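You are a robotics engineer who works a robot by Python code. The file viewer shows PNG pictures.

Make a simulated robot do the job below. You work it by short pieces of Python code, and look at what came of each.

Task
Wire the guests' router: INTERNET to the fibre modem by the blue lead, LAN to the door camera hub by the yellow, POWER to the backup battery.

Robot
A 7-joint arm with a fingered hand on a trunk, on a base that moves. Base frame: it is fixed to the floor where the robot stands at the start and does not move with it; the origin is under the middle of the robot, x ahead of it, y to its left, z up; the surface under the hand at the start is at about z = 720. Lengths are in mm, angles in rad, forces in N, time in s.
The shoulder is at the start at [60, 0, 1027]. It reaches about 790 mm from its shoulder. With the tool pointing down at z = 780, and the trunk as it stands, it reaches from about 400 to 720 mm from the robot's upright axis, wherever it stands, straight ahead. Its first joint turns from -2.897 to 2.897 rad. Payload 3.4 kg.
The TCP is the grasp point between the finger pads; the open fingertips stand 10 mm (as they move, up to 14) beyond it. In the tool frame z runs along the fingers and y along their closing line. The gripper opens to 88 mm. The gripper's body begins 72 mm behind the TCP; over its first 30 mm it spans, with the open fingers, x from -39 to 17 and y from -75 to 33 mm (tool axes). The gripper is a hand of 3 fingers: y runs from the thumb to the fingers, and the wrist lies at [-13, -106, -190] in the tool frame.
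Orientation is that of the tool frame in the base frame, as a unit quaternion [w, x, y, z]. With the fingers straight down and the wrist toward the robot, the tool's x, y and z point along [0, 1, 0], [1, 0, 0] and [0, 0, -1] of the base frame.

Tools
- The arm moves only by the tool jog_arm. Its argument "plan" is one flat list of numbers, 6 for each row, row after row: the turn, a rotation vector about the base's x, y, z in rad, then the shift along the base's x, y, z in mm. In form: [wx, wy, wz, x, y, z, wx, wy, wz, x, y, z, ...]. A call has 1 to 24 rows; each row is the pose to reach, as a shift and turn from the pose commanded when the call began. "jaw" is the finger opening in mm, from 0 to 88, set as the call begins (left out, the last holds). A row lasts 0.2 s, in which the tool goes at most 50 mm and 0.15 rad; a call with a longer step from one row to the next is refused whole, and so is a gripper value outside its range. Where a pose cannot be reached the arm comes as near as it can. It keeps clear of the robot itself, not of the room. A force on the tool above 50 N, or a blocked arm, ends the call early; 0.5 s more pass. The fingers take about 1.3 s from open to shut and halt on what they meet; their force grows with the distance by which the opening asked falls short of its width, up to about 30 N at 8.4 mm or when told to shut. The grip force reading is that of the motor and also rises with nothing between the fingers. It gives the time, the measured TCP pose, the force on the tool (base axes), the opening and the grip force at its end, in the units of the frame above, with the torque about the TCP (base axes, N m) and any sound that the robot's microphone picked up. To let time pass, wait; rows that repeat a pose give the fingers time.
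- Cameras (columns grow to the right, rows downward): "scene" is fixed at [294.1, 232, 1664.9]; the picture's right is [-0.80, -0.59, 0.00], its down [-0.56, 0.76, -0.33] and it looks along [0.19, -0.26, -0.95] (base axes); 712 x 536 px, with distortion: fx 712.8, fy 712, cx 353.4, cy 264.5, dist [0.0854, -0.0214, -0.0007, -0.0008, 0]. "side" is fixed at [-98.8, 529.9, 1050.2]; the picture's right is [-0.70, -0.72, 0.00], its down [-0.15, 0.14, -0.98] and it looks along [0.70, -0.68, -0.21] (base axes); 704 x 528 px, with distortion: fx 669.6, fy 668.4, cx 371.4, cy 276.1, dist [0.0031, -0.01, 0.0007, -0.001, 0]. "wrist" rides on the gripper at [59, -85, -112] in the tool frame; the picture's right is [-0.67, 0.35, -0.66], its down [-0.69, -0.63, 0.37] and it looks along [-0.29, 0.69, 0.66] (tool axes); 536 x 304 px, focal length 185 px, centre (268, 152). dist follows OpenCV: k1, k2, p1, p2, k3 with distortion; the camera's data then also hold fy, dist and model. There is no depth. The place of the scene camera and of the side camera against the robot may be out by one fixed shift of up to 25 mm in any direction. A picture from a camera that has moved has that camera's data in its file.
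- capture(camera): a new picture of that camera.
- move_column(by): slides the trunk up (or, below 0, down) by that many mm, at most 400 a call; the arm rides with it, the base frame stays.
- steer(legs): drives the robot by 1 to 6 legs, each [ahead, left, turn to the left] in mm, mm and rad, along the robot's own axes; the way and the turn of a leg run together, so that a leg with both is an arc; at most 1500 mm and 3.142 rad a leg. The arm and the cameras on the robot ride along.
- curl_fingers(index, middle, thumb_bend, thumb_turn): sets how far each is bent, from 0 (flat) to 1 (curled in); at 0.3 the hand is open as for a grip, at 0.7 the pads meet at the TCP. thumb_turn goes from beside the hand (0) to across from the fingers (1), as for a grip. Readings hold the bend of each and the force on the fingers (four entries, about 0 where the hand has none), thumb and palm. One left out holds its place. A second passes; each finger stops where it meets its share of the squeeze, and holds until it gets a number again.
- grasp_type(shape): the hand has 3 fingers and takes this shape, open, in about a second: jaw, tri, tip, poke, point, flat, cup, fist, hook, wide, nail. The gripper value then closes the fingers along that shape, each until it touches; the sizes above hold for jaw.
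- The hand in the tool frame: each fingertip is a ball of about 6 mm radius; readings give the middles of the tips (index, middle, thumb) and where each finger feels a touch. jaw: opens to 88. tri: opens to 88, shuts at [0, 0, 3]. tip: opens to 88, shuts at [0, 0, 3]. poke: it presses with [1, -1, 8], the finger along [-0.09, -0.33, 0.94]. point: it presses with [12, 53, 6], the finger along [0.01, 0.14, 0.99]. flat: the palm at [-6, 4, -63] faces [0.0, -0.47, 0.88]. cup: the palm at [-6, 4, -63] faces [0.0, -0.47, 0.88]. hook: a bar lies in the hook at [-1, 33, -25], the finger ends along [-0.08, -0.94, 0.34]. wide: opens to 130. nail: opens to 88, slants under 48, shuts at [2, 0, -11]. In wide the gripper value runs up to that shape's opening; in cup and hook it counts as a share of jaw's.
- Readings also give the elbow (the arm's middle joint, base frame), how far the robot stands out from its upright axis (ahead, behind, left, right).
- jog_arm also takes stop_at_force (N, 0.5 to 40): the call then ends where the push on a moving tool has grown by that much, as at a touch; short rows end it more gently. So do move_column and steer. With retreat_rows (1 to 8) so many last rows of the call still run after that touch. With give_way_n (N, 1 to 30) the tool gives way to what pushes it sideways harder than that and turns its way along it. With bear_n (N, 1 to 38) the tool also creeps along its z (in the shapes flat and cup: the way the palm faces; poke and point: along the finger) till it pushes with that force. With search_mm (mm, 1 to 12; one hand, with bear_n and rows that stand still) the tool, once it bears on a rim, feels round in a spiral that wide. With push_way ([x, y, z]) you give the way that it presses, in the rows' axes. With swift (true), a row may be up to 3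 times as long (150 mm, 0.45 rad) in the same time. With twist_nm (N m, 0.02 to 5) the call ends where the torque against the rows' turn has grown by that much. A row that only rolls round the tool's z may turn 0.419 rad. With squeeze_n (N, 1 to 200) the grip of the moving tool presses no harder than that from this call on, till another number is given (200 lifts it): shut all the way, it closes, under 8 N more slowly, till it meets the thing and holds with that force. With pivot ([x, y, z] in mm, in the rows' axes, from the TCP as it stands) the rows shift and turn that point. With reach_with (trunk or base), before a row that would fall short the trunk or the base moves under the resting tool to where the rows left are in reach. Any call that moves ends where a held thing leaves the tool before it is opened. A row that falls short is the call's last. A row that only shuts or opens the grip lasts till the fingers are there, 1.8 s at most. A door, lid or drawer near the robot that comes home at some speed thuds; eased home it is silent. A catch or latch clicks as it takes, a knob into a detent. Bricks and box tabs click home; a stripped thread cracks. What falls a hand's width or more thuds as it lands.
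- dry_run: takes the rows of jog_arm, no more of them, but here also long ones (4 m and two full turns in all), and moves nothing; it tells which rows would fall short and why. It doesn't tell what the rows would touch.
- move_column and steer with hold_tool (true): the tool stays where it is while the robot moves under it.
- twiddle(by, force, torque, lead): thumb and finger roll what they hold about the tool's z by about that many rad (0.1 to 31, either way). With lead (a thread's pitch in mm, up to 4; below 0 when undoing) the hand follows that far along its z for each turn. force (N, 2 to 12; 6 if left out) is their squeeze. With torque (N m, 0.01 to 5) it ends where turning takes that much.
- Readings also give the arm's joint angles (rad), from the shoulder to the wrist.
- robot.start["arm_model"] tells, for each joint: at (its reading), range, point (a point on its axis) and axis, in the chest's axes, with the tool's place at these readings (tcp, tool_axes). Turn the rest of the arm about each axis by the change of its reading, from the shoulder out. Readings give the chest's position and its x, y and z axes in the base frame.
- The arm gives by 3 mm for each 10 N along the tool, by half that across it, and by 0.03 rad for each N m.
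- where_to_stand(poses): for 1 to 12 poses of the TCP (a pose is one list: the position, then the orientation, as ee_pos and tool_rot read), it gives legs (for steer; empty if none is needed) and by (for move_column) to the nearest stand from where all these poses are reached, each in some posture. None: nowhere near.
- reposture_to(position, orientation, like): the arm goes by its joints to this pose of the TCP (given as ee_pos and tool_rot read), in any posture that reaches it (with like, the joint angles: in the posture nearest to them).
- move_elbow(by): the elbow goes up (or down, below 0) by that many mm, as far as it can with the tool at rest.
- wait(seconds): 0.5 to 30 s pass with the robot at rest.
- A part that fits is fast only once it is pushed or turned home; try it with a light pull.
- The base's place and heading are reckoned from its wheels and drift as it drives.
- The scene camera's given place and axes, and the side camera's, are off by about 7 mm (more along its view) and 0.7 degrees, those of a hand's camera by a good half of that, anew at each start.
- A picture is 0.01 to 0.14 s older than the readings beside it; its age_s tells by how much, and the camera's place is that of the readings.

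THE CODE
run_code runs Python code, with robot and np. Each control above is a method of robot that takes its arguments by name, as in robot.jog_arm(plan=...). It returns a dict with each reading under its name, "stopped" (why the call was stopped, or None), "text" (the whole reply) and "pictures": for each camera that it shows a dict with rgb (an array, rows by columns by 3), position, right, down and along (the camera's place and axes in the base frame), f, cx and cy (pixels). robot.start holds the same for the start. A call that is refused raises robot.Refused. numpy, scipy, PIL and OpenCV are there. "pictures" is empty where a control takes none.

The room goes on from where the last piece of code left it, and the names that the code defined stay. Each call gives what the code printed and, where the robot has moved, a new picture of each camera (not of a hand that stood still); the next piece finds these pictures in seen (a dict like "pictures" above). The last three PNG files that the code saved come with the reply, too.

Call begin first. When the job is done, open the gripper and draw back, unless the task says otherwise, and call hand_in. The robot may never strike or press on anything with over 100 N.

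Request:
begin()

```text
The code runs in /workdir/runs/start0.
t: 0.0
ee_pos: [425.8, -109.3, 1117.8]
tool_rot: [0.0, 0.707, 0.708, 0.0]
wrist_force: [-0.5, -0.7, -0.1]
moment: [0.0, 0.0, -0.02]
grip_width: 87.6
gripper_force: 0.1
shape: jaw
bend: [0.3, 0.3, 0.3, 0.97]
finger forces: [0.0, 0.0, 0.0, 0.0, 0.0, 0.1]
fingertips: [[5.2, 48.6, 2.2], [-8.9, 49.6, 2.4], [0.5, -49.0, 1.4]]
joint angles: [0.243, -0.225, -0.162, 1.838, 0.257, 0.941, -0.499]
elbow: [32.2, 0.6, 1286.8]
trunk travel left (down, up): [-500.0, 90.0]
robot x, y, heading: [0.5, 1.7, -0.005]
stands out: [490.0, 245.0, 238.0, 237.0]
chest position: [-0.7, 1.1, 1026.6]
chest axes: [[1.0, 0.0, 0.0006], [0.0, 1.0, -0.0004], [-0.0006, 0.0004, 1.0]]
at 0 s; pictures: scene, wrist, side
```

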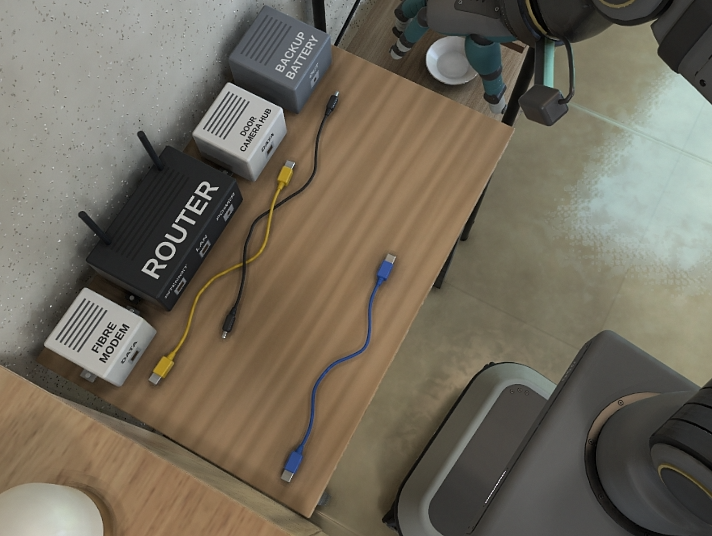

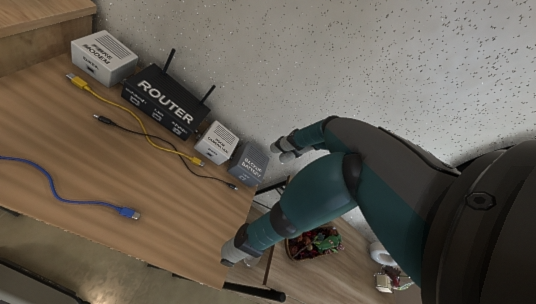

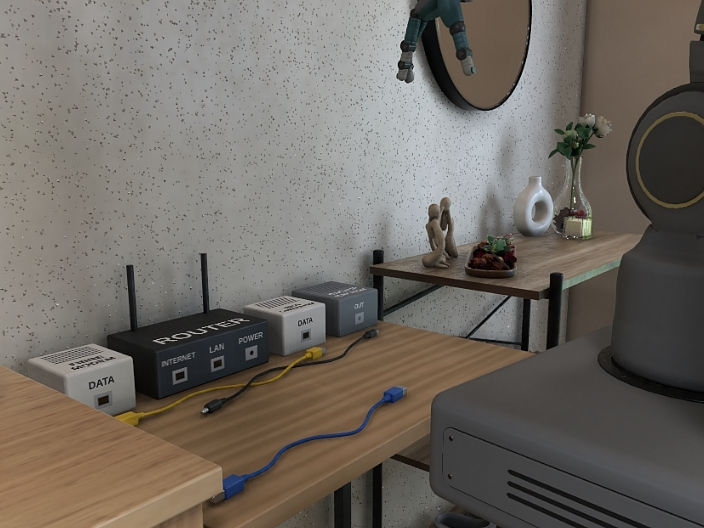

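```python
import numpy as np, cv2, json
from PIL import Image
S=robot.start
print(S.keys())
for k,v in S['pictures'].items():
    print(k,{a:b for a,b in v.items() if a!='rgb'})
print(S['arm_model'])
def crop(img,x0,y0,x1,y1,s,name):
    im=Image.fromarray(img[y0:y1,x0:x1]).resize((int((x1-x0)*s),int((y1-y0)*s)),Image.BICUBIC); im.save(name)
crop(S['pictures']['scene']['rgb'],30,0,400,420,3,'a.png')
crop(S['pictures']['side']['rgb'],20,240,440,520,3,'b.png')
crop(S['pictures']['wrist']['rgb'],0,0,300,260,4,'c.png')
```

```text
dict_keys(['stopped', 'text', 't', 'ee_pos', 'tool_rot', 'wrist_force', 'moment', 'grip_width', 'gripper_force', 'shape', 'bend', 'finger forces', 'fingertips', 'joint angles', 'elbow', 'trunk travel left (down, up)', 'robot x, y, heading', 'stands out', 'chest position', 'chest axes', 'pictures', 'arm_model'])
scene {'position': array([ 294.1,  232. , 1664.9]), 'right': array([-0.804 , -0.5946,  0.    ]), 'down': array([-0.562 ,  0.76  , -0.3265]), 'along': array([ 0.1941, -0.2625, -0.9452]), 'f': 712.8, 'cx': 353.4, 'cy': 264.5, 'fy': 712.0, 'dist': array([ 0.0854, -0.0214, -0.0007, -0.0008,  0.    ]), 'model': 'radial', 'age_s': 0.048}
wrist {'position': array([ 340.9,  -49.2, 1230.8]), 'right': array([ 0.3478, -0.6702,  0.6557]), 'down': array([-0.6302, -0.6849, -0.3658]), 'along': array([ 0.6942, -0.2861, -0.6605]), 'f': 185.1, 'cx': 268.0, 'cy': 152.0, 'age_s': 0.036}
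side {'position': array([ -98.8,  529.9, 1050.2]), 'right': array([-0.6955, -0.7185,  0.    ]), 'down': array([-0.1491,  0.1443, -0.9782]), 'along': array([ 0.7028, -0.6804, -0.2075]), 'f': 669.6, 'cx': 371.4, 'cy': 276.1, 'fy': 668.4, 'dist': array([ 0.0031, -0.01  ,  0.0007, -0.001 ,  0.    ]), 'model': 'radial', 'age_s': 0.024}
{'at': [0.24208, -0.22602, -0.16162, 1.83713, 0.25656, 0.94143, -0.49951], 'range': [[-2.86234, 2.86234], [-1.46608, 2.05949], [-2.56563, 2.56563], [0.03491, 2.56563], [-2.86234, 2.86234], [-2.00713, 2.00713], [-3.00197, 3.00197]], 'point': [[60.5, -0.3, -153.2], [60.6, -0.4, 0.3], [43.7, 3.8, 76.5], [34.8, 0.2, 261.7], [127.2, -40.0, 291.5], [321.8, -121.8, 282.2], [363.8, -121.8, 226.3]], 'axis': [[-0.0006, 0.0004, -1.0], [0.2397, 0.9709, 0.0002], [-0.217, 0.0533, 0.9747], [0.3889, 0.9206, 0.0362], [0.9209, -0.3873, -0.0439], [0.3828, 0.8777, 0.2884], [0.6013, 0.0003, -0.799]], 'slides': [False, False, False, False, False, False, False], 'tcp': [427.5, -109.0, 92.4], 'tool_axes': [[0.0, 1.0, 0.0004], [1.0, 0.0, -0.0006], [-0.0006, 0.0004, -1.0]]}
at 0 s; pictures: a.png, b.png, c.png
```

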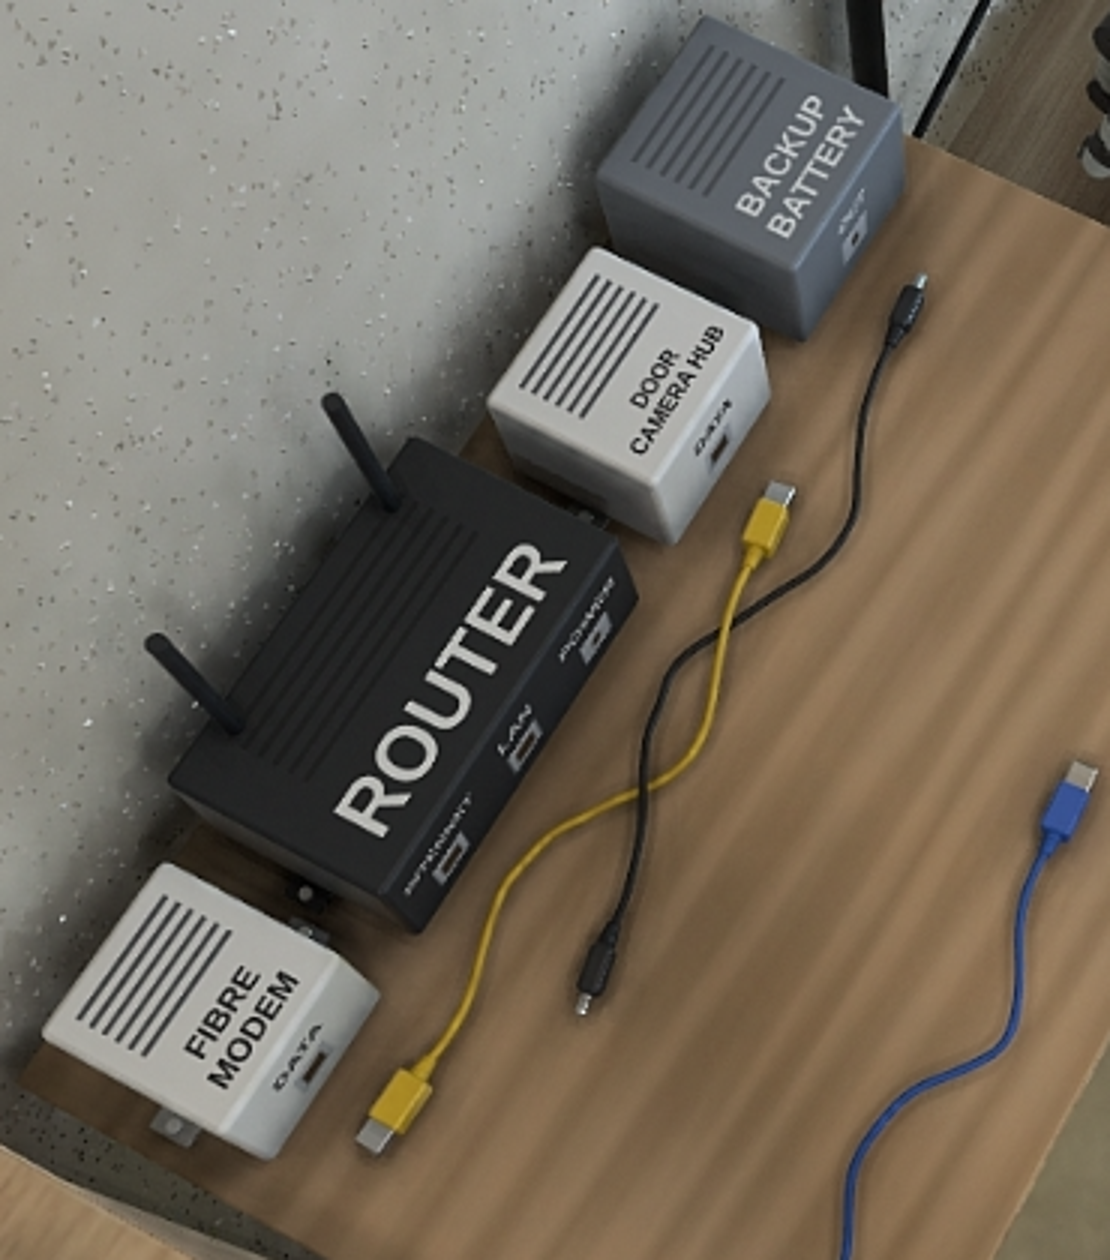

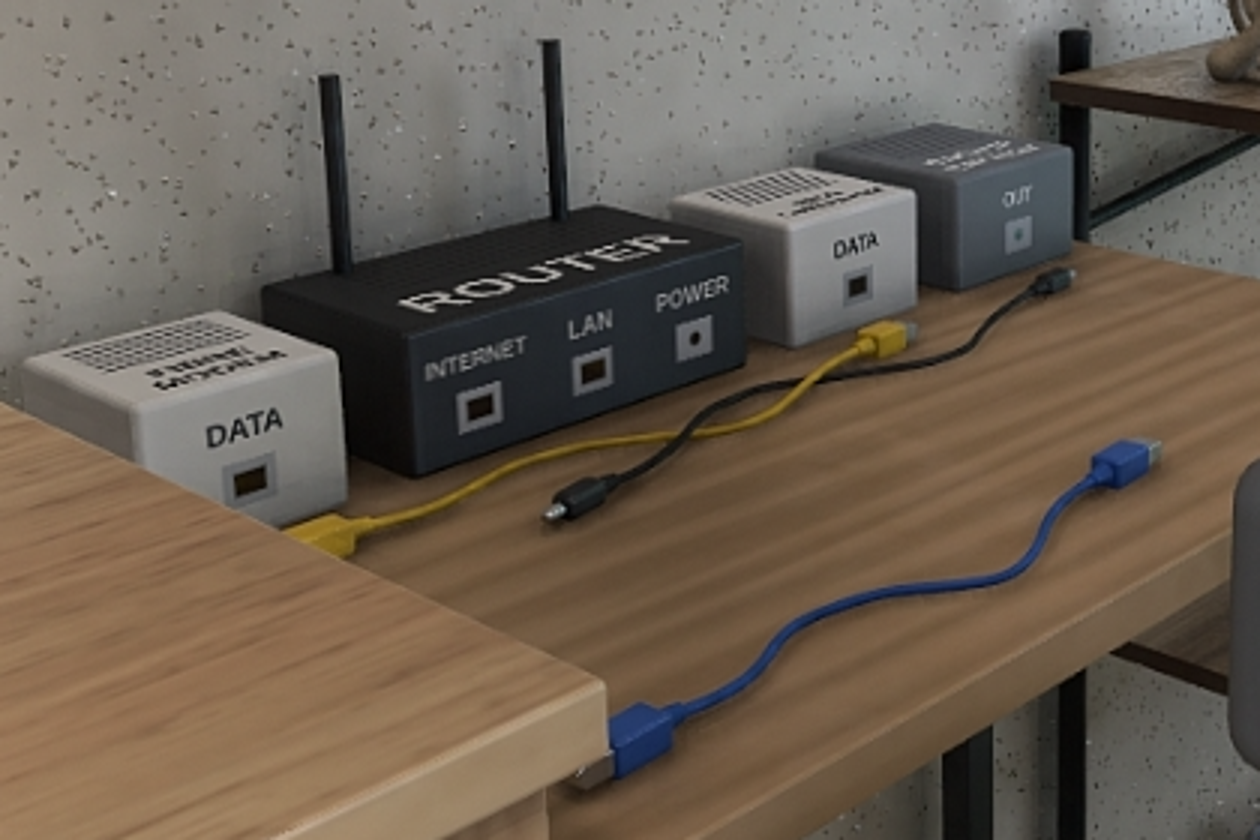

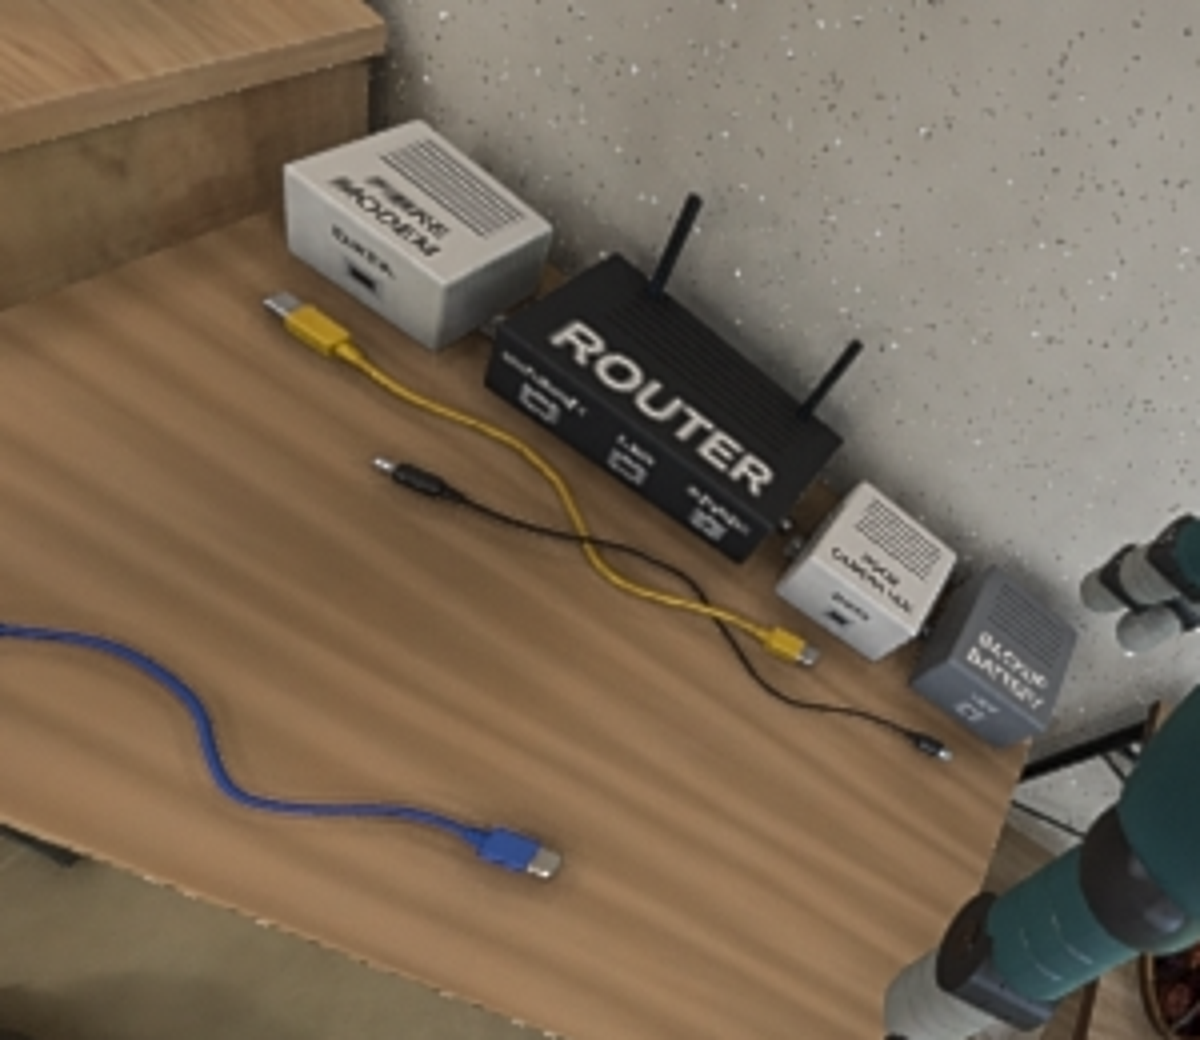

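```python
from scipy.spatial.transform import Rotation as Rot
from scipy.optimize import least_squares
np.set_printoptions(precision=2,suppress=True,linewidth=160)
def Kd(c):
    K=np.array([[c['f'],0,c['cx']],[0,c.get('fy',c['f']),c['cy']],[0,0,1.]])
    return K,np.array(c.get('dist',np.zeros(5)),float)
def Rc(c):
    R=np.array([c['right'],c['down'],c['along']],float)
    U,_,Vt=np.linalg.svd(R); return U@Vt
def ray(c,uv):
    K,d=Kd(c)
    p=cv2.undistortPoints(np.array([[uv]],float),K,d)[0,0]
    v=Rc(c).T@np.array([p[0],p[1],1]); return np.array(c['position'],float),v/np.linalg.norm(v)
def proj(c,P):
    K,d=Kd(c); P=np.atleast_2d(np.array(P,float))
    Q=(P-c['position'])@Rc(c).T
    uv,_=cv2.projectPoints(Q,np.zeros(3),np.zeros(3),K,d); return uv[:,0,:].squeeze()
def onz(c,uv,z):
    o,v=ray(c,uv); return o+v*(z-o[2])/v[2]
def tri(obs):
    A=np.zeros((3,3));b=np.zeros(3);rs=[]
    for c,uv in obs:
        o,v=ray(c,uv);M=np.eye(3)-np.outer(v,v);A+=M;b+=M@o;rs.append((o,M))
    P=np.linalg.solve(A,b)
    return P,np.array([np.linalg.norm(M@(P-o)) for o,M in rs])
P0=S['pictures']
def cv(x,y,x0,y0,s): return ((x+.5)/s-.5+x0,(y+.5)/s-.5+y0)
sc=lambda x,y:(P0['scene'],cv(x,y,30,0,3)); sd=lambda x,y:(P0['side'],cv(x,y,20,240,3)); wr=lambda x,y:(P0['wrist'],cv(x,y,0,0,4))
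pts={'modem':[sc(316,1066),sd(250,481),wr(362,276)],
'inet':[sc(451,859),sd(480,408),wr(540,403)],
'lan':[sc(526,746),sd(593,371),wr(628,465)],
'pow':[sc(597,637),sd(694,338),wr(708,523)],
'hub':[sc(720,451),sd(857,286),wr(838,617)],
'bat':[sc(855,238),sd(1018,235),wr(970,711)],
'ant1':[sc(156,641),sd(329,76),wr(694,198)],
'ant2':[sc(333,401),sd(551,41),wr(855,343)],
'blueR':[sc(1065,812),sd(1120,460),wr(508,848)],
'yelR':[sc(766,525),sd(882,337),wr(785,644)],
'blkL':[sc(596,968),sd(582,497),wr(418,480)],
'blkR':[sc(906,312),sd(1050,283),wr(928,745)],
}
for k,o in pts.items(): print(k,*tri(o),'|',*tri(o[:2]),'|',*tri([o[0],o[2]]))
for n,uv in dict(t1=(514,128),t2=(309,517),t3=(36,358),t4=(335,47),blueL=(293,462),yelL=(163,367)).items(): print(n,onz(P0['scene'],uv,720))
print(tri([(P0['side'],(222,467)),(P0['scene'],(300,536))]))
print(tri([(P0['wrist'],(96,5)),(P0['scene'],(0,365))]))
```

```text
modem [630.25 244.93 746.73] [ 5.42  7.13 11.54] | [635.39 246.2  750.55] [1.65 1.65] | [635.57 247.15 728.82] [7.02 7.02]
inet [646.2  139.98 744.77] [ 5.63  7.3  12.06] | [651.55 141.37 748.6 ] [1.5 1.5] | [653.93 140.39 722.38] [7.08 7.08]
lan [654.61  79.74 744.79] [ 5.58  7.36 11.84] | [660.32  80.73 748.07] [1.95 1.95] | [662.71  78.24 722.17] [7.04 7.04]
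pow [663.23  19.44 744.26] [ 5.94  7.9  12.47] | [669.59  20.15 747.3 ] [2.39 2.39] | [673.11  15.66 718.27] [7.37 7.37]
hub [678.27 -90.74 743.18] [ 5.89  8.25 12.94] | [684.69 -89.83 746.25] [2.41 2.41] | [ 695.34 -101.49  704.44] [6.56 6.56]
bat [ 698.27 -223.11  741.12] [ 6.56  8.48 13.6 ] | [ 705.72 -223.18  743.56] [2.64 2.64] | [ 727.84 -250.21  681.93] [5.59 5.59]
ant1 [746.07 153.36 875.35] [ 6.42  6.14 11.61] | [750.77 153.47 880.3 ] [0.31 0.31] | [757.23 155.05 857.25] [7.02 7.02]
ant2 [763.53  32.45 873.79] [ 6.4   6.65 12.1 ] | [768.29  32.6  878.9 ] [0.79 0.79] | [778.28  30.25 851.65] [6.8 6.8]
blueR [440.7  -42.95 733.4 ] [ 5.39  9.43 12.62] | [448.39 -42.87 732.53] [3.83 3.83] | [438.77 -47.5  723.91] [8.35 8.35]
yelR [641.1  -77.06 728.36] [ 6.92  8.35 13.56] | [649.11 -77.32 730.15] [2.68 2.68] | [654.05 -86.36 693.13] [8.22 8.22]
blkL [565.79 139.13 729.34] [ 6.48  7.68 13.07] | [572.73 140.31 731.87] [1.72 1.72] | [569.98 138.94 708.98] [8.54 8.54]
blkR [ 659.45 -212.85  723.85] [ 6.72  9.66 14.6 ] | [ 667.72 -212.81  725.71] [3.36 3.36] | [ 687.91 -241.89  657.6 ] [6.41 6.41]
t1 [ 423.72 -346.    720.  ]
t2 [335.34 268.54 720.  ]
t3 [747.01 323.72 720.  ]
t4 [ 723.84 -301.18  720.  ]
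blueL [391.63 229.22 720.  ]
yelL [605.48 235.49 720.  ]
(array([326.04, 284.21, 798.05]), array([3.48, 3.48]))
(array([739.75, 349.62, 786.99]), array([3.34, 3.34]))
at 0 s; pictures: none, as the robot has not moved
```

```python
crop(P0['scene']['rgb'],300,0,712,300,3,'a.png')
crop(P0['side']['rgb'],340,150,704,528,3,'b.png')
crop(P0['scene']['rgb'],250,280,712,536,2.5,'c.png')
def Ryaw(a): # a = heading of tool -x (plug pointing direction), fingers down
    x=-np.array([np.cos(a),np.sin(a),0]); z=np.array([0,0,-1.]); return np.column_stack([x,np.cross(z,x),z])
def quat(R):
    q=Rot.from_matrix(R).as_quat(); return [q[3],q[0],q[1],q[2]]
def q2R(q): return Rot.from_quat([q[1],q[2],q[3],q[0]]).as_matrix()
a0=np.radians(8.4)
ports0=dict(modem=(635,246),inet=(651,141),lan=(660,81),pow=(670,20),hub=(685,-90),bat=(706,-223))
poses=[[x-15,y-2,747]+quat(Ryaw(a0)) for x,y in ports0.values()]
print(robot.where_to_stand(poses=poses)['text'])
print(robot.where_to_stand(poses=poses[:2])['text'])
print(robot.where_to_stand(poses=poses[2:])['text'])
print(tri([(P0['side'],(541,293)),(P0['scene'],(523,47))]))
```

```text
legs: [[300.0, -75.0, 0.0], [0.0, 0.0, 0.262]]
by: 0.0
legs: [[225.0, 0.0, 0.0], [0.0, 0.0, -0.262]]
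by: 0.0
legs: [[300.0, -75.0, 0.0], [0.0, 0.0, 0.262]]
by: 0.0
(array([ 474.7 , -415.46,  795.31]), array([1.75, 1.75]))
at 0 s; pictures: scene, wrist, side, a.png, b.png, c.png
```

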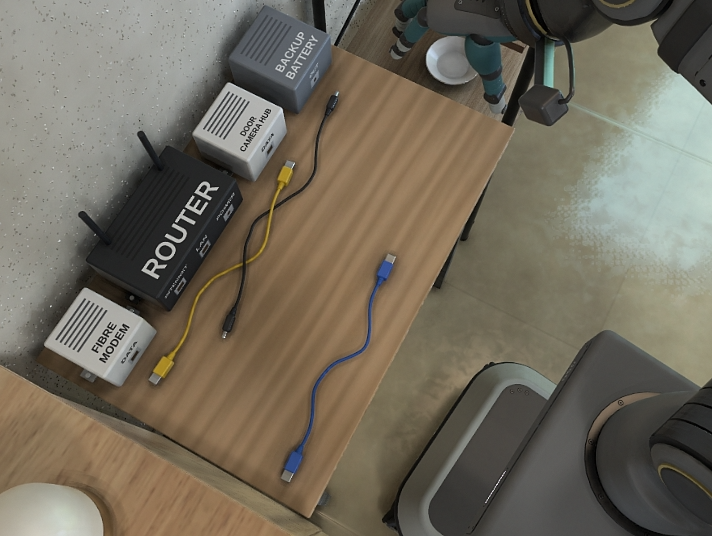

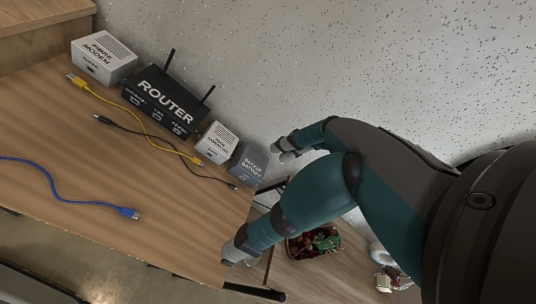

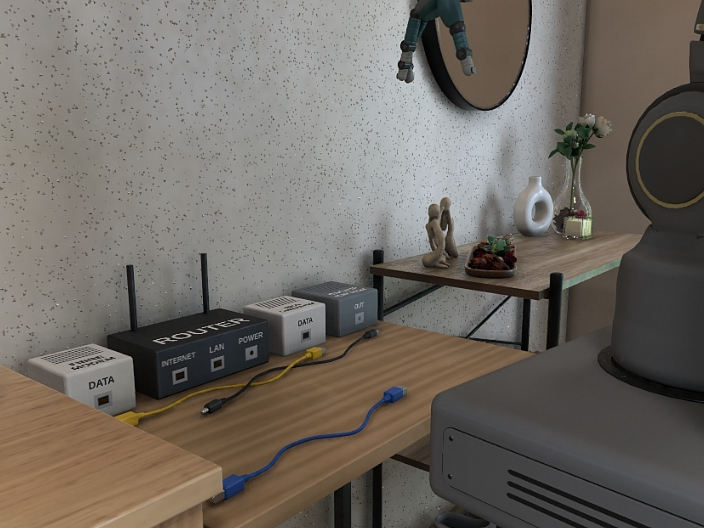

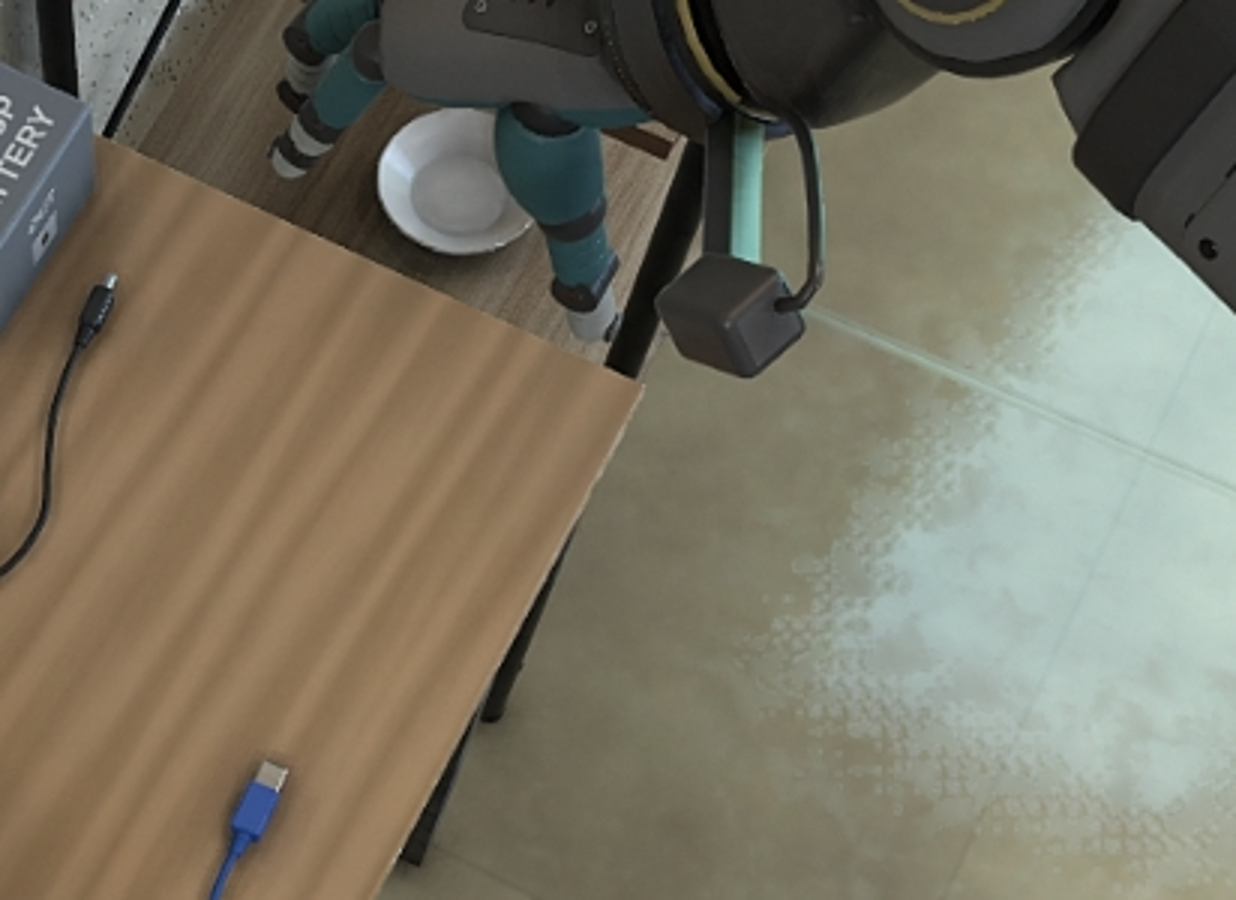

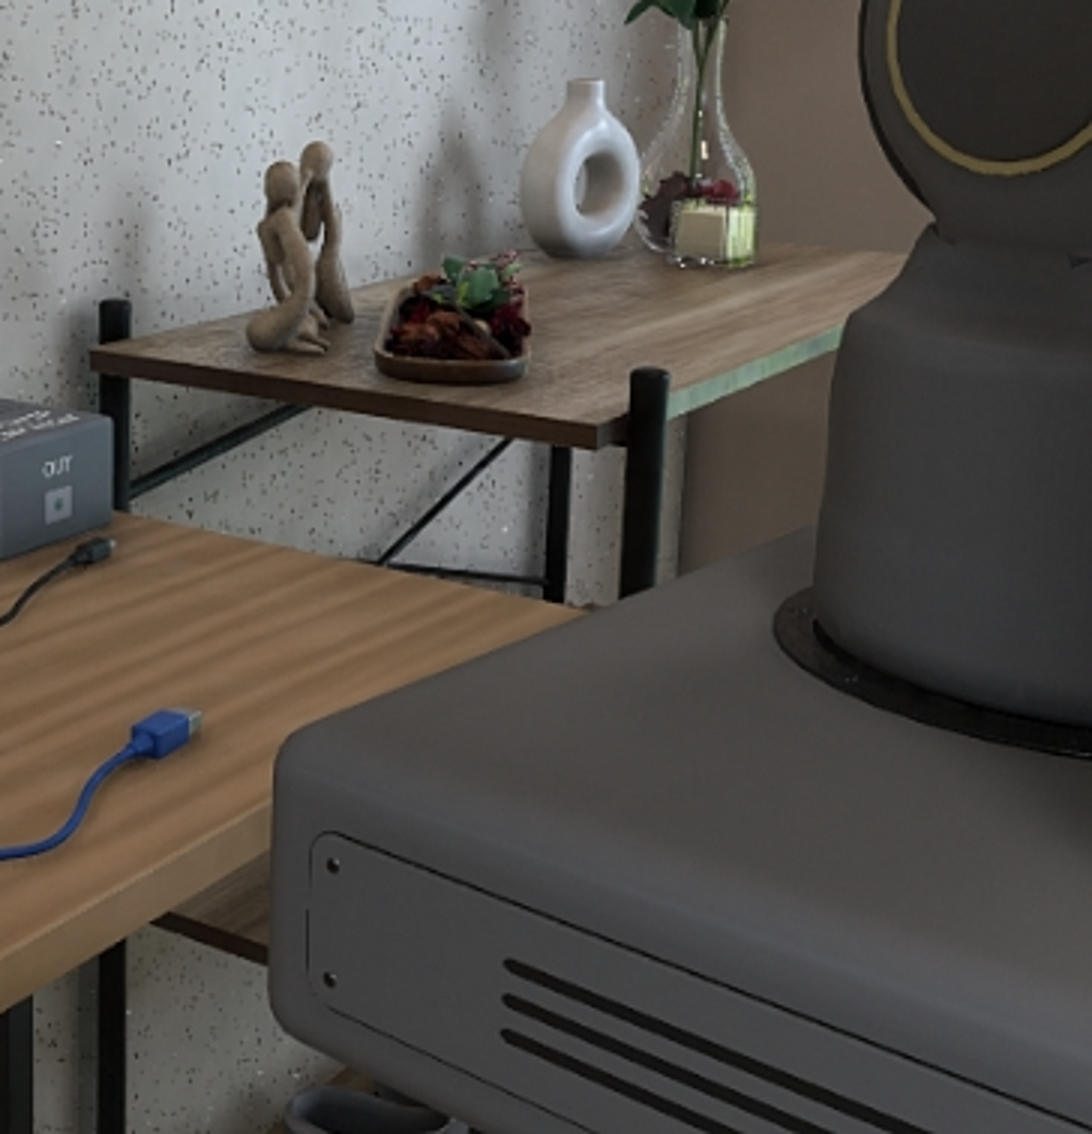

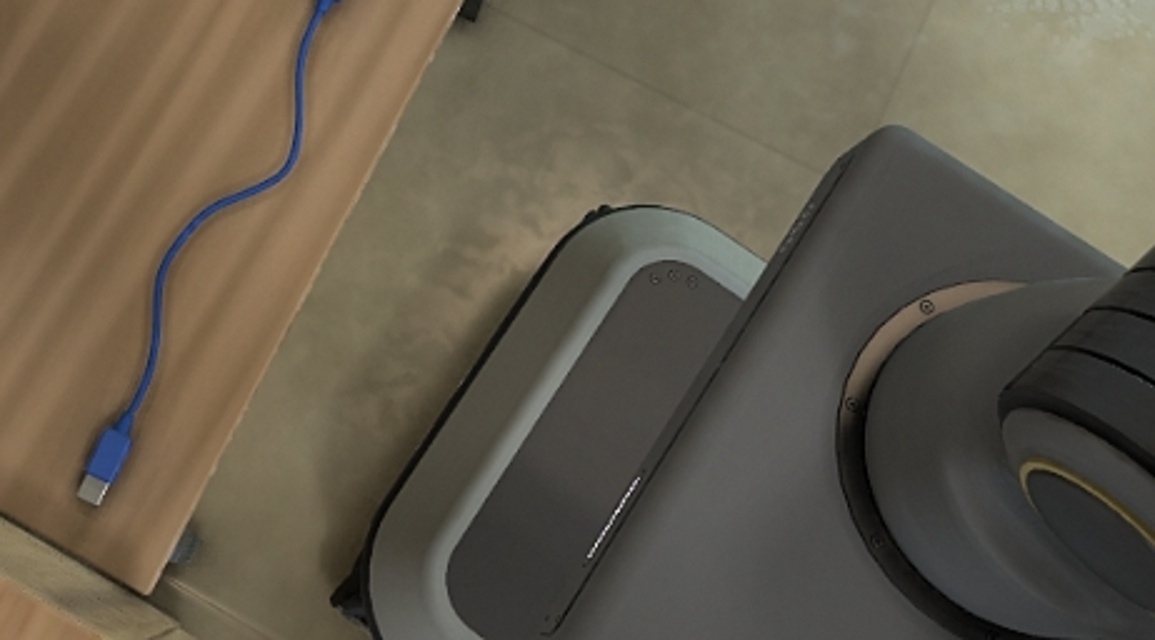

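```python
c=P0['scene']
U=np.array([np.cos(a0),np.sin(a0),0]);V=np.array([-np.sin(a0),np.cos(a0),0]);Z=np.array([0,0,1.])
def uv_(P): return np.array([P@U,P@V,P[2]])
for n,p,z in [('legFR',(437,287),0),('console leg',(464,240),0),('left foot',(324,498),0),('baseFR',(490,363),40),('baseFL',(384,520),40),('trunkFR',(600,332),873),('tblFR',(514,128),720),('tblFL',(309,517),720),('tblBL',(36,358),720)]:
    P=onz(c,p,z);print(n,P,uv_(P))
AM=S['arm_model']
q_at=np.array(AM['at']);rng=np.array(AM['range']);jp=np.array(AM['point']);ja=np.array(AM['axis']);ja/=np.linalg.norm(ja,axis=1)[:,None]
T0=np.eye(4);T0[:3,:3]=np.array(AM['tool_axes']).T;T0[:3,3]=AM['tcp']
def fk(q,all=False):
    T=np.eye(4);ps=[]
    for i in range(7):
        ps.append(T[:3,:3]@jp[i]+T[:3,3])
        R=Rot.from_rotvec(ja[i]*(q[i]-q_at[i])).as_matrix();M=np.eye(4);M[:3,:3]=R;M[:3,3]=jp[i]-R@jp[i];T=T@M
    return (T@T0,np.array(ps)) if all else T@T0
def ik(p,R,base=(0,0,0),cz=1026.6,q0=None):
    Rb=Rot.from_rotvec([0,0,base[2]]).as_matrix()
    pl=Rb.T@(np.array(p)-[base[0],base[1],cz]);Rl=Rb.T@R
    q0=q_at if q0 is None else np.array(q0)
    def f(q):
        T=fk(q);return np.r_[T[:3,3]-pl,300*Rot.from_matrix(T[:3,:3]@Rl.T).as_rotvec(),0.5*(q-q0)]
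    r=least_squares(f,np.clip(q0,rng[:,0]+.01,rng[:,1]-.01),bounds=(rng[:,0],rng[:,1]))
    return r.x,np.linalg.norm(r.fun[:6])
for bu,bv in [(120,-150),(140,-170)]:
    b=bu*U+bv*V
    print('base',b)
    for k,(x,y) in ports0.items():
        q,e=ik([x-15,y-2,747],Ryaw(a0),(b[0],b[1],a0));print(k,q,round(e,1))
    for k,p,a in [('blueL',(391,229,730),np.radians(98)),('blueR',(445,-43,730),np.radians(-80)),('yelL',(605,235,730),np.radians(95)),('yelR',(645,-77,730),np.radians(-80)),('blkL',(570,140,730),np.radians(105)),('blkR',(665,-212,730),np.radians(-80))]:
        q,e=ik(p,Ryaw(a),(b[0],b[1],a0),q0=[0,.5,0,1.2,1.2,1.2,0] if a>0 else None);print(k,q,round(e,1))
```

```text
legFR [ 437.25 -304.97    0.  ] [ 388.01 -365.57    0.  ]
console leg [ 452.53 -446.59    0.  ] [ 382.44 -507.9     0.  ]
left foot [364.   246.16   0.  ] [396.05 190.34   0.  ]
baseFR [ 233.7  -213.16   40.  ] [ 200.05 -245.01   40.  ]
baseFL [233.07 204.81  40.  ] [260.49 168.56  40.  ]
trunkFR [185.16 -88.42 873.  ] [ 170.26 -114.52  873.  ]
tblFR [ 423.72 -346.    720.  ] [ 368.63 -404.19  720.  ]
tblFL [335.34 268.54 720.  ] [370.97 216.67 720.  ]
tblBL [747.01 323.72 720.  ] [786.28 211.12 720.  ]
base [ 140.63 -130.86    0.  ]
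modem [-0.15  1.21  0.43  1.07  0.32  0.73 -1.52] 0.0
inet [ 0.13  1.11  0.48  1.29  0.32  0.75 -1.72] 0.0
lan [ 0.25  1.09  0.47  1.34  0.33  0.8  -1.83] 0.0
pow [ 0.36  1.08  0.43  1.33  0.34  0.89 -1.93] 0.0
hub [ 0.5   1.13  0.35  1.2   0.34  1.08 -2.08] 0.0
bat [ 0.59  1.4   0.2   0.62  0.35  1.48 -2.19] 0.0
blueL [-0.48  1.11  0.42  1.34  0.06  1.21 -2.4 ] 0.0
blueR [-0.91  0.8  -0.6   2.57 -0.18 -0.67  0.73] 45.6
yelL [-0.46  1.6   0.28  0.24  0.06  1.74 -2.57] 55.9
yelR [ 0.33  0.75  0.24  2.04  0.07 -0.27 -0.31] 0.0
blkL [-0.9   1.73 -1.47  0.87  1.57  2.01  3.  ] 19.6
blkR [ 0.93  0.9   0.52  1.87 -0.09 -0.07 -0.64] 0.0
base [ 163.33 -147.72    0.  ]
modem [-0.16  1.18  0.47  1.15  0.3   0.66 -1.48] 0.0
inet [ 0.13  1.08  0.52  1.39  0.3   0.67 -1.68] 0.0
lan [ 0.26  1.05  0.52  1.46  0.31  0.72 -1.8 ] 0.0
pow [ 0.38  1.03  0.48  1.46  0.33  0.8  -1.91] 0.0
hub [ 0.53  1.05  0.39  1.37  0.33  0.98 -2.08] 0.0
bat [ 0.64  1.23  0.26  0.97  0.32  1.31 -2.22] 0.0
blueL [-0.53  1.11  0.43  1.34  0.08  1.19 -2.36] 0.0
blueR [-1.2   0.89 -0.66  2.57 -0.09 -0.6   0.91] 56.4
yelL [-0.52  1.6   0.1   0.24  0.26  1.74 -2.55] 49.8
yelR [ 0.25  0.71  0.2   2.13  0.1  -0.33 -0.27] 0.0
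blkL [-0.99  1.72 -1.45  0.96  1.57  2.    3.  ] 20.1
blkR [ 0.91  0.84  0.5   1.99 -0.17 -0.15 -0.51] 0.0
at 0 s; pictures: none, as the robot has not moved
```

```python
ST={'r':S}; LOG=[]
def upd(r,show=True):
    ST['r']=r
    if show:
        print('t',r['t'],'pos',np.array(r['ee_pos']),'F',np.array(r['wrist_force']),'M',np.array(r['moment']),'w',r['grip_width'],'gf',r['gripper_force'],'stop:',r['stopped'])
    return r
def pose():
    r=ST['r'];return np.array(r['ee_pos'],float),q2R(r['tool_rot'])
CMD={'p':np.array(S['ee_pos'],float),'R':q2R(S['tool_rot'])}
def sync(): CMD['p'],CMD['R']=pose()
def rows_to(p,R,step=40,rstep=0.12,hold=0):
    d=np.array(p,float)-CMD['p'];w=Rot.from_matrix(R@CMD['R'].T).as_rotvec()
    n=max(1,int(np.ceil(max(np.linalg.norm(d)/step,np.linalg.norm(w)/rstep))))
    return d,w,n
def go(p=None,R=None,step=35,rstep=0.11,hold=0,show=True,**kw):
    p=CMD['p'].copy() if p is None else np.array(p,float);R=CMD['R'] if R is None else R
    while True:
        d,w,n=rows_to(p,R,step,rstep)
        m=min(n,24-hold)
        rows=[np.r_[w*i/n,d*i/n] for i in range(1,m+1)]
        rows+= [rows[-1]]*(hold if m==n else 0)
        r=robot.jog_arm(plan=[float(x) for x in np.concatenate(rows)],**kw)
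        upd(r,show and (m==n or r['stopped']))
        if r['stopped']:
            sync();return r
        CMD['p']=CMD['p']+rows[-1][3:];CMD['R']=Rot.from_rotvec(rows[-1][:3]).as_matrix()@CMD['R']
        if m==n: break
    pm,Rm=pose();e=np.linalg.norm(pm-CMD['p']);ea=Rot.from_matrix(Rm@CMD['R'].T).magnitude()
    if e>3 or ea>0.03: print('!! off by',pm-CMD['p'],ea,'\n',r['text'][:300])
    return r
def dry(p,R):
    d,w,n=rows_to(p,R);n=min(n,24)
    return robot.dry_run(plan=[float(x) for x in np.concatenate([np.r_[w*i/n,d*i/n] for i in range(1,n+1)])])['text']
def W(u,v,z): return u*U+v*V+z*Z
def snap(tag,cams=('wrist','scene','side')):
    e={'tag':tag}
    for cn in cams:
        r=robot.capture(camera=cn);e[cn]=r['pictures'][cn]
        if 'ee_pos' in r: ST['r']=r
    r=ST['r'];e['p'],e['R']=pose();e['tips']=np.array(r['fingertips']);e['q']=np.array(r['joint angles']);e['base']=r['robot x, y, heading'];e['stand']=STAND[0]
    LOG.append(e);return e
STAND=[0]
e=snap('start');print(ST['r']['text'][:900])
RN=Ryaw(a0-np.pi/2)  # wrist toward the robot
print(dry(W(480,0,880),RN))
```

```text
t: 0.0
ee_pos: [425.8, -109.3, 1117.8]
tool_rot: [0.0, 0.707, 0.708, 0.0]
wrist_force: [-0.5, -0.7, -0.1]
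moment: [0.0, 0.0, -0.02]
grip_width: 87.6
gripper_force: 0.1
shape: jaw
bend: [0.3, 0.3, 0.3, 0.97]
finger forces: [0.0, 0.0, 0.0, 0.0, 0.0, 0.1]
fingertips: [[5.2, 48.6, 2.2], [-8.9, 49.6, 2.4], [0.5, -49.0, 1.4]]
joint angles: [0.243, -0.225, -0.162, 1.838, 0.257, 0.941, -0.499]
elbow: [32.2, 0.6, 1286.8]
trunk travel left (down, up): [-500.0, 90.0]
robot x, y, heading: [0.5, 1.7, -0.005]
stands out: [490.0, 245.0, 238.0, 237.0]
chest position: [-0.7, 1.1, 1026.6]
chest axes: [[1.0, 0.0, 0.0006], [0.0, 1.0, -0.0004], [-0.0006, 0.0004, 1.0]]
every row is in reach
fingertips at the last pose, as now bent (base frame): [[524.0, 83.0, 879.0], [527.0, 69.0, 878.0], [426.0, 64.0, 881.0]]
at 0 s; pictures: scene, wrist, side
```

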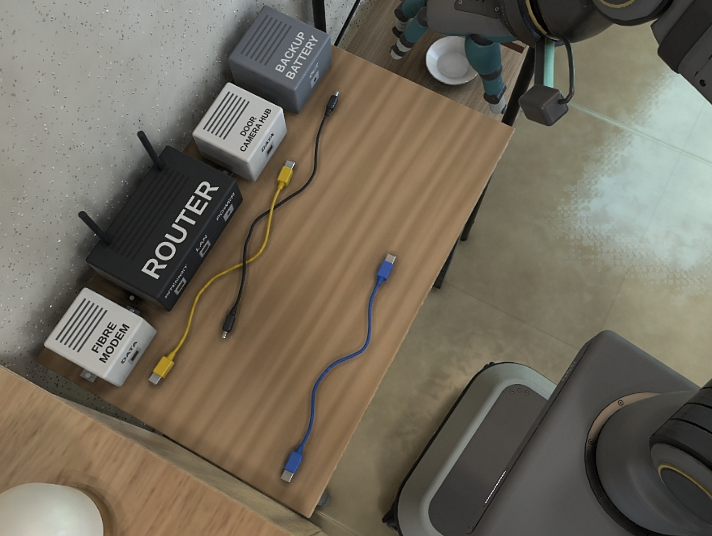

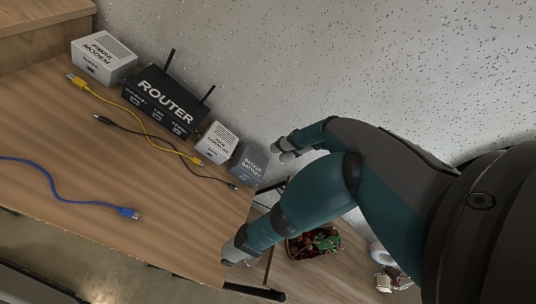

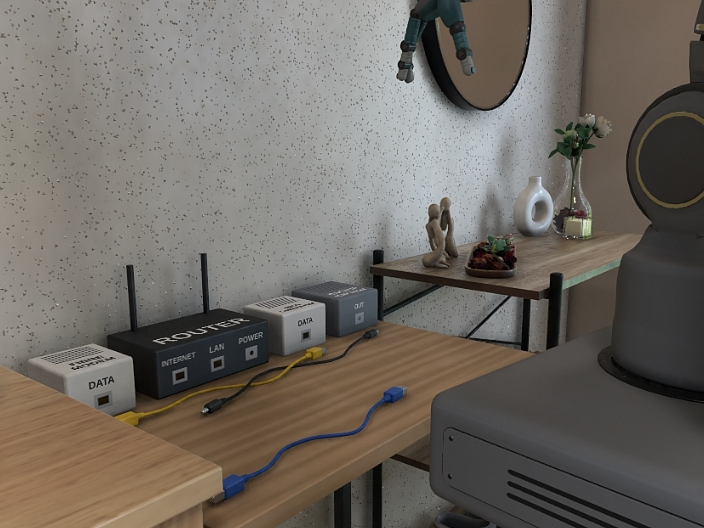

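```python
go(W(480,0,880),RN)
e=snap('look1')
for cn in ('scene','side','wrist'):
    print(cn,proj(e[cn],e['p']+e['tips']@e['R'].T))
print(e['R'].T@(e['wrist']['position']-e['p']), Rc(e['wrist'])@e['R'])
crop(e['wrist']['rgb'],0,0,536,304,2.5,'a.png')
```

```text
t 2.4 pos [475.5  71.4 881.8] F [0.6 0.7 0.5] M [ 0.04 -0.03  0.01] w 87.7 gf 0.1 stop: None
scene [[270.68 277.6 ]
 [276.07 267.08]
 [346.94 312.15]]
side [[274.93 284.72]
 [282.98 282.61]
 [342.21 295.03]]
wrist [[276.92 146.99]
 [286.2  156.06]
 [234.12 246.5 ]]
[  60.18  -85.06 -111.25] [[-0.67  0.35 -0.66]
 [-0.68 -0.63  0.37]
 [-0.29  0.69  0.66]]
at 2 s; pictures: scene, wrist, side, a.png
```

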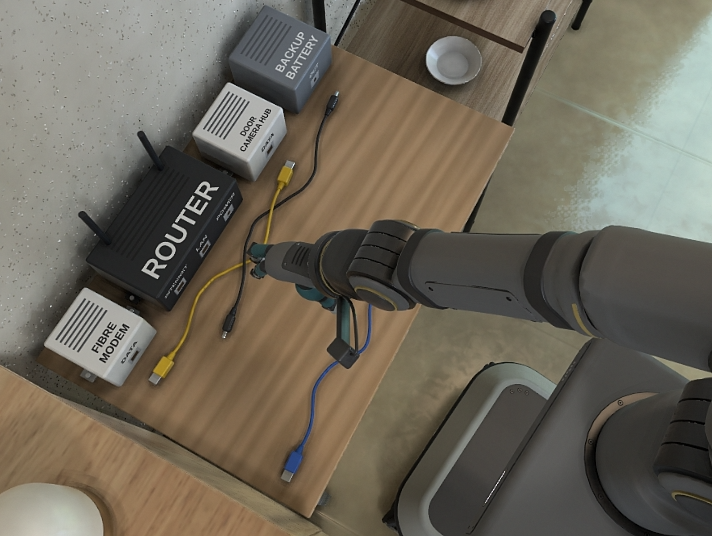

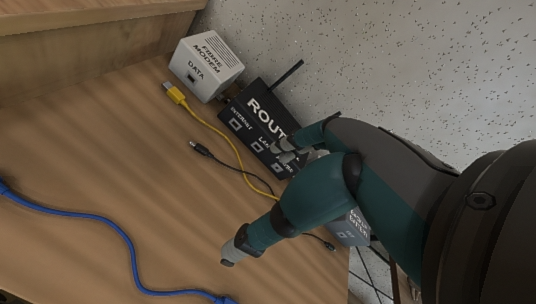

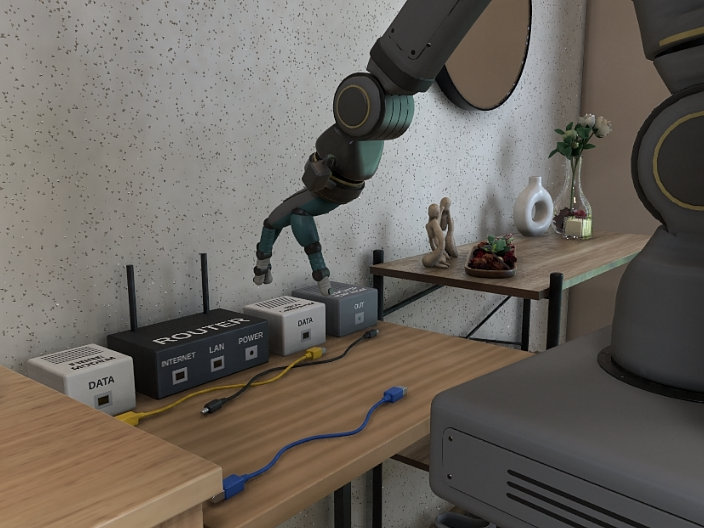

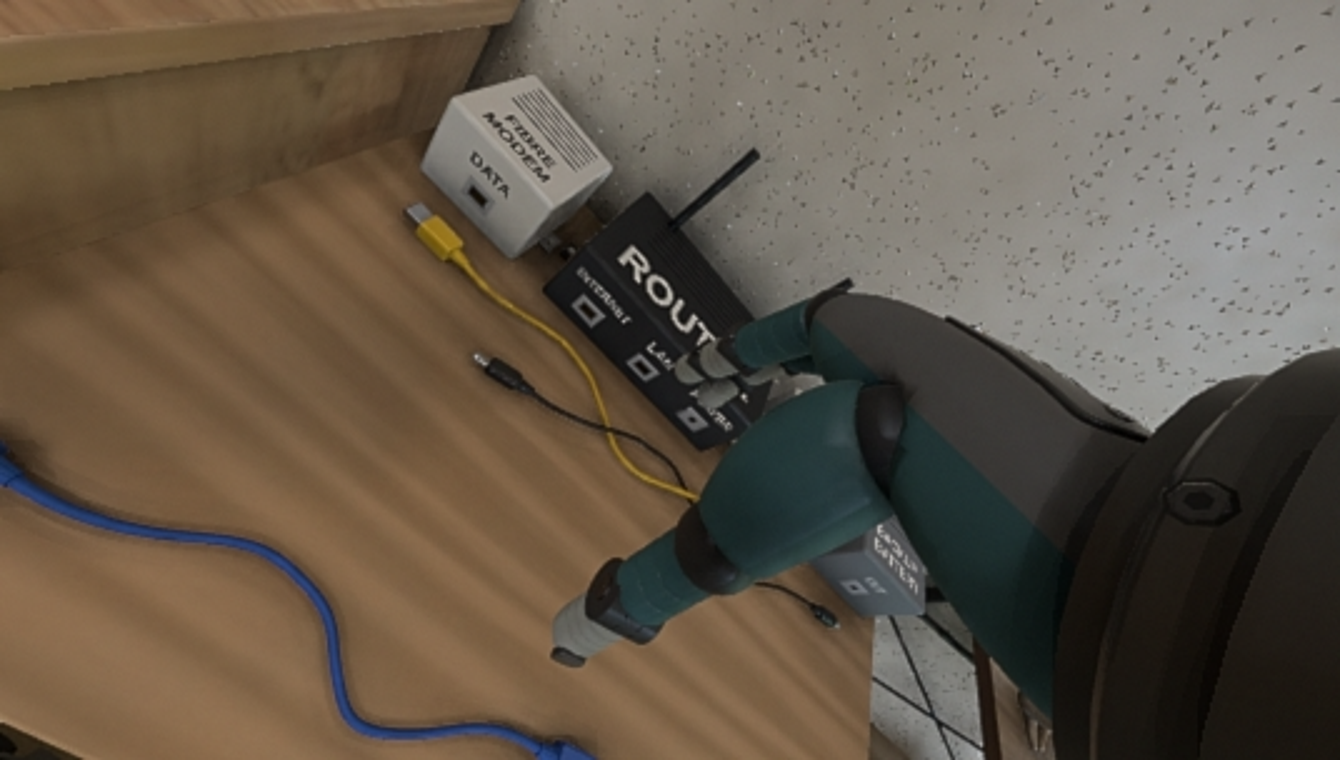

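```python
r=upd(robot.steer(legs=[[0,0,float(a0+0.005)],[85,15,0]],stop_at_force=15))
print(r['text'][:900]);sync();STAND[0]=1
e=snap('s1')
```

```text
t 6.4 pos [543.8 170.  882. ] F [-0.1 -0.3  0.1] M [-0.01  0.03 -0.01] w 87.7 gf 0.0 stop: None
t: 6.4
ee_pos: [543.8, 170.0, 882.0]
tool_rot: [0.002, 0.595, 0.804, -0.001]
wrist_force: [-0.1, -0.3, 0.1]
moment: [-0.01, 0.03, -0.01]
grip_width: 87.7
gripper_force: 0.0
shape: jaw
bend: [0.3, 0.3, 0.3, 0.97]
finger forces: [0.1, 0.0, 0.1, 0.1, 0.0, 0.0]
fingertips: [[5.2, 48.6, 2.2], [-8.9, 49.6, 2.4], [0.5, -49.0, 1.4]]
joint angles: [-0.115, 0.182, 0.024, 2.213, -0.026, 0.103, 0.016]
elbow: [219.7, 58.2, 1279.8]
trunk travel left (down, up): [-500.0, 90.0]
robot x, y, heading: [83.0, 25.2, 0.16]
stands out: [542.0, 274.0, 267.0, 276.0]
chest position: [81.7, 28.4, 1026.2]
chest axes: [[0.9884, 0.1522, 0.0005], [-0.1522, 0.9884, -0.0006], [-0.0006, 0.0005, 1.0]]
at 6 s; pictures: scene, wrist, side
```

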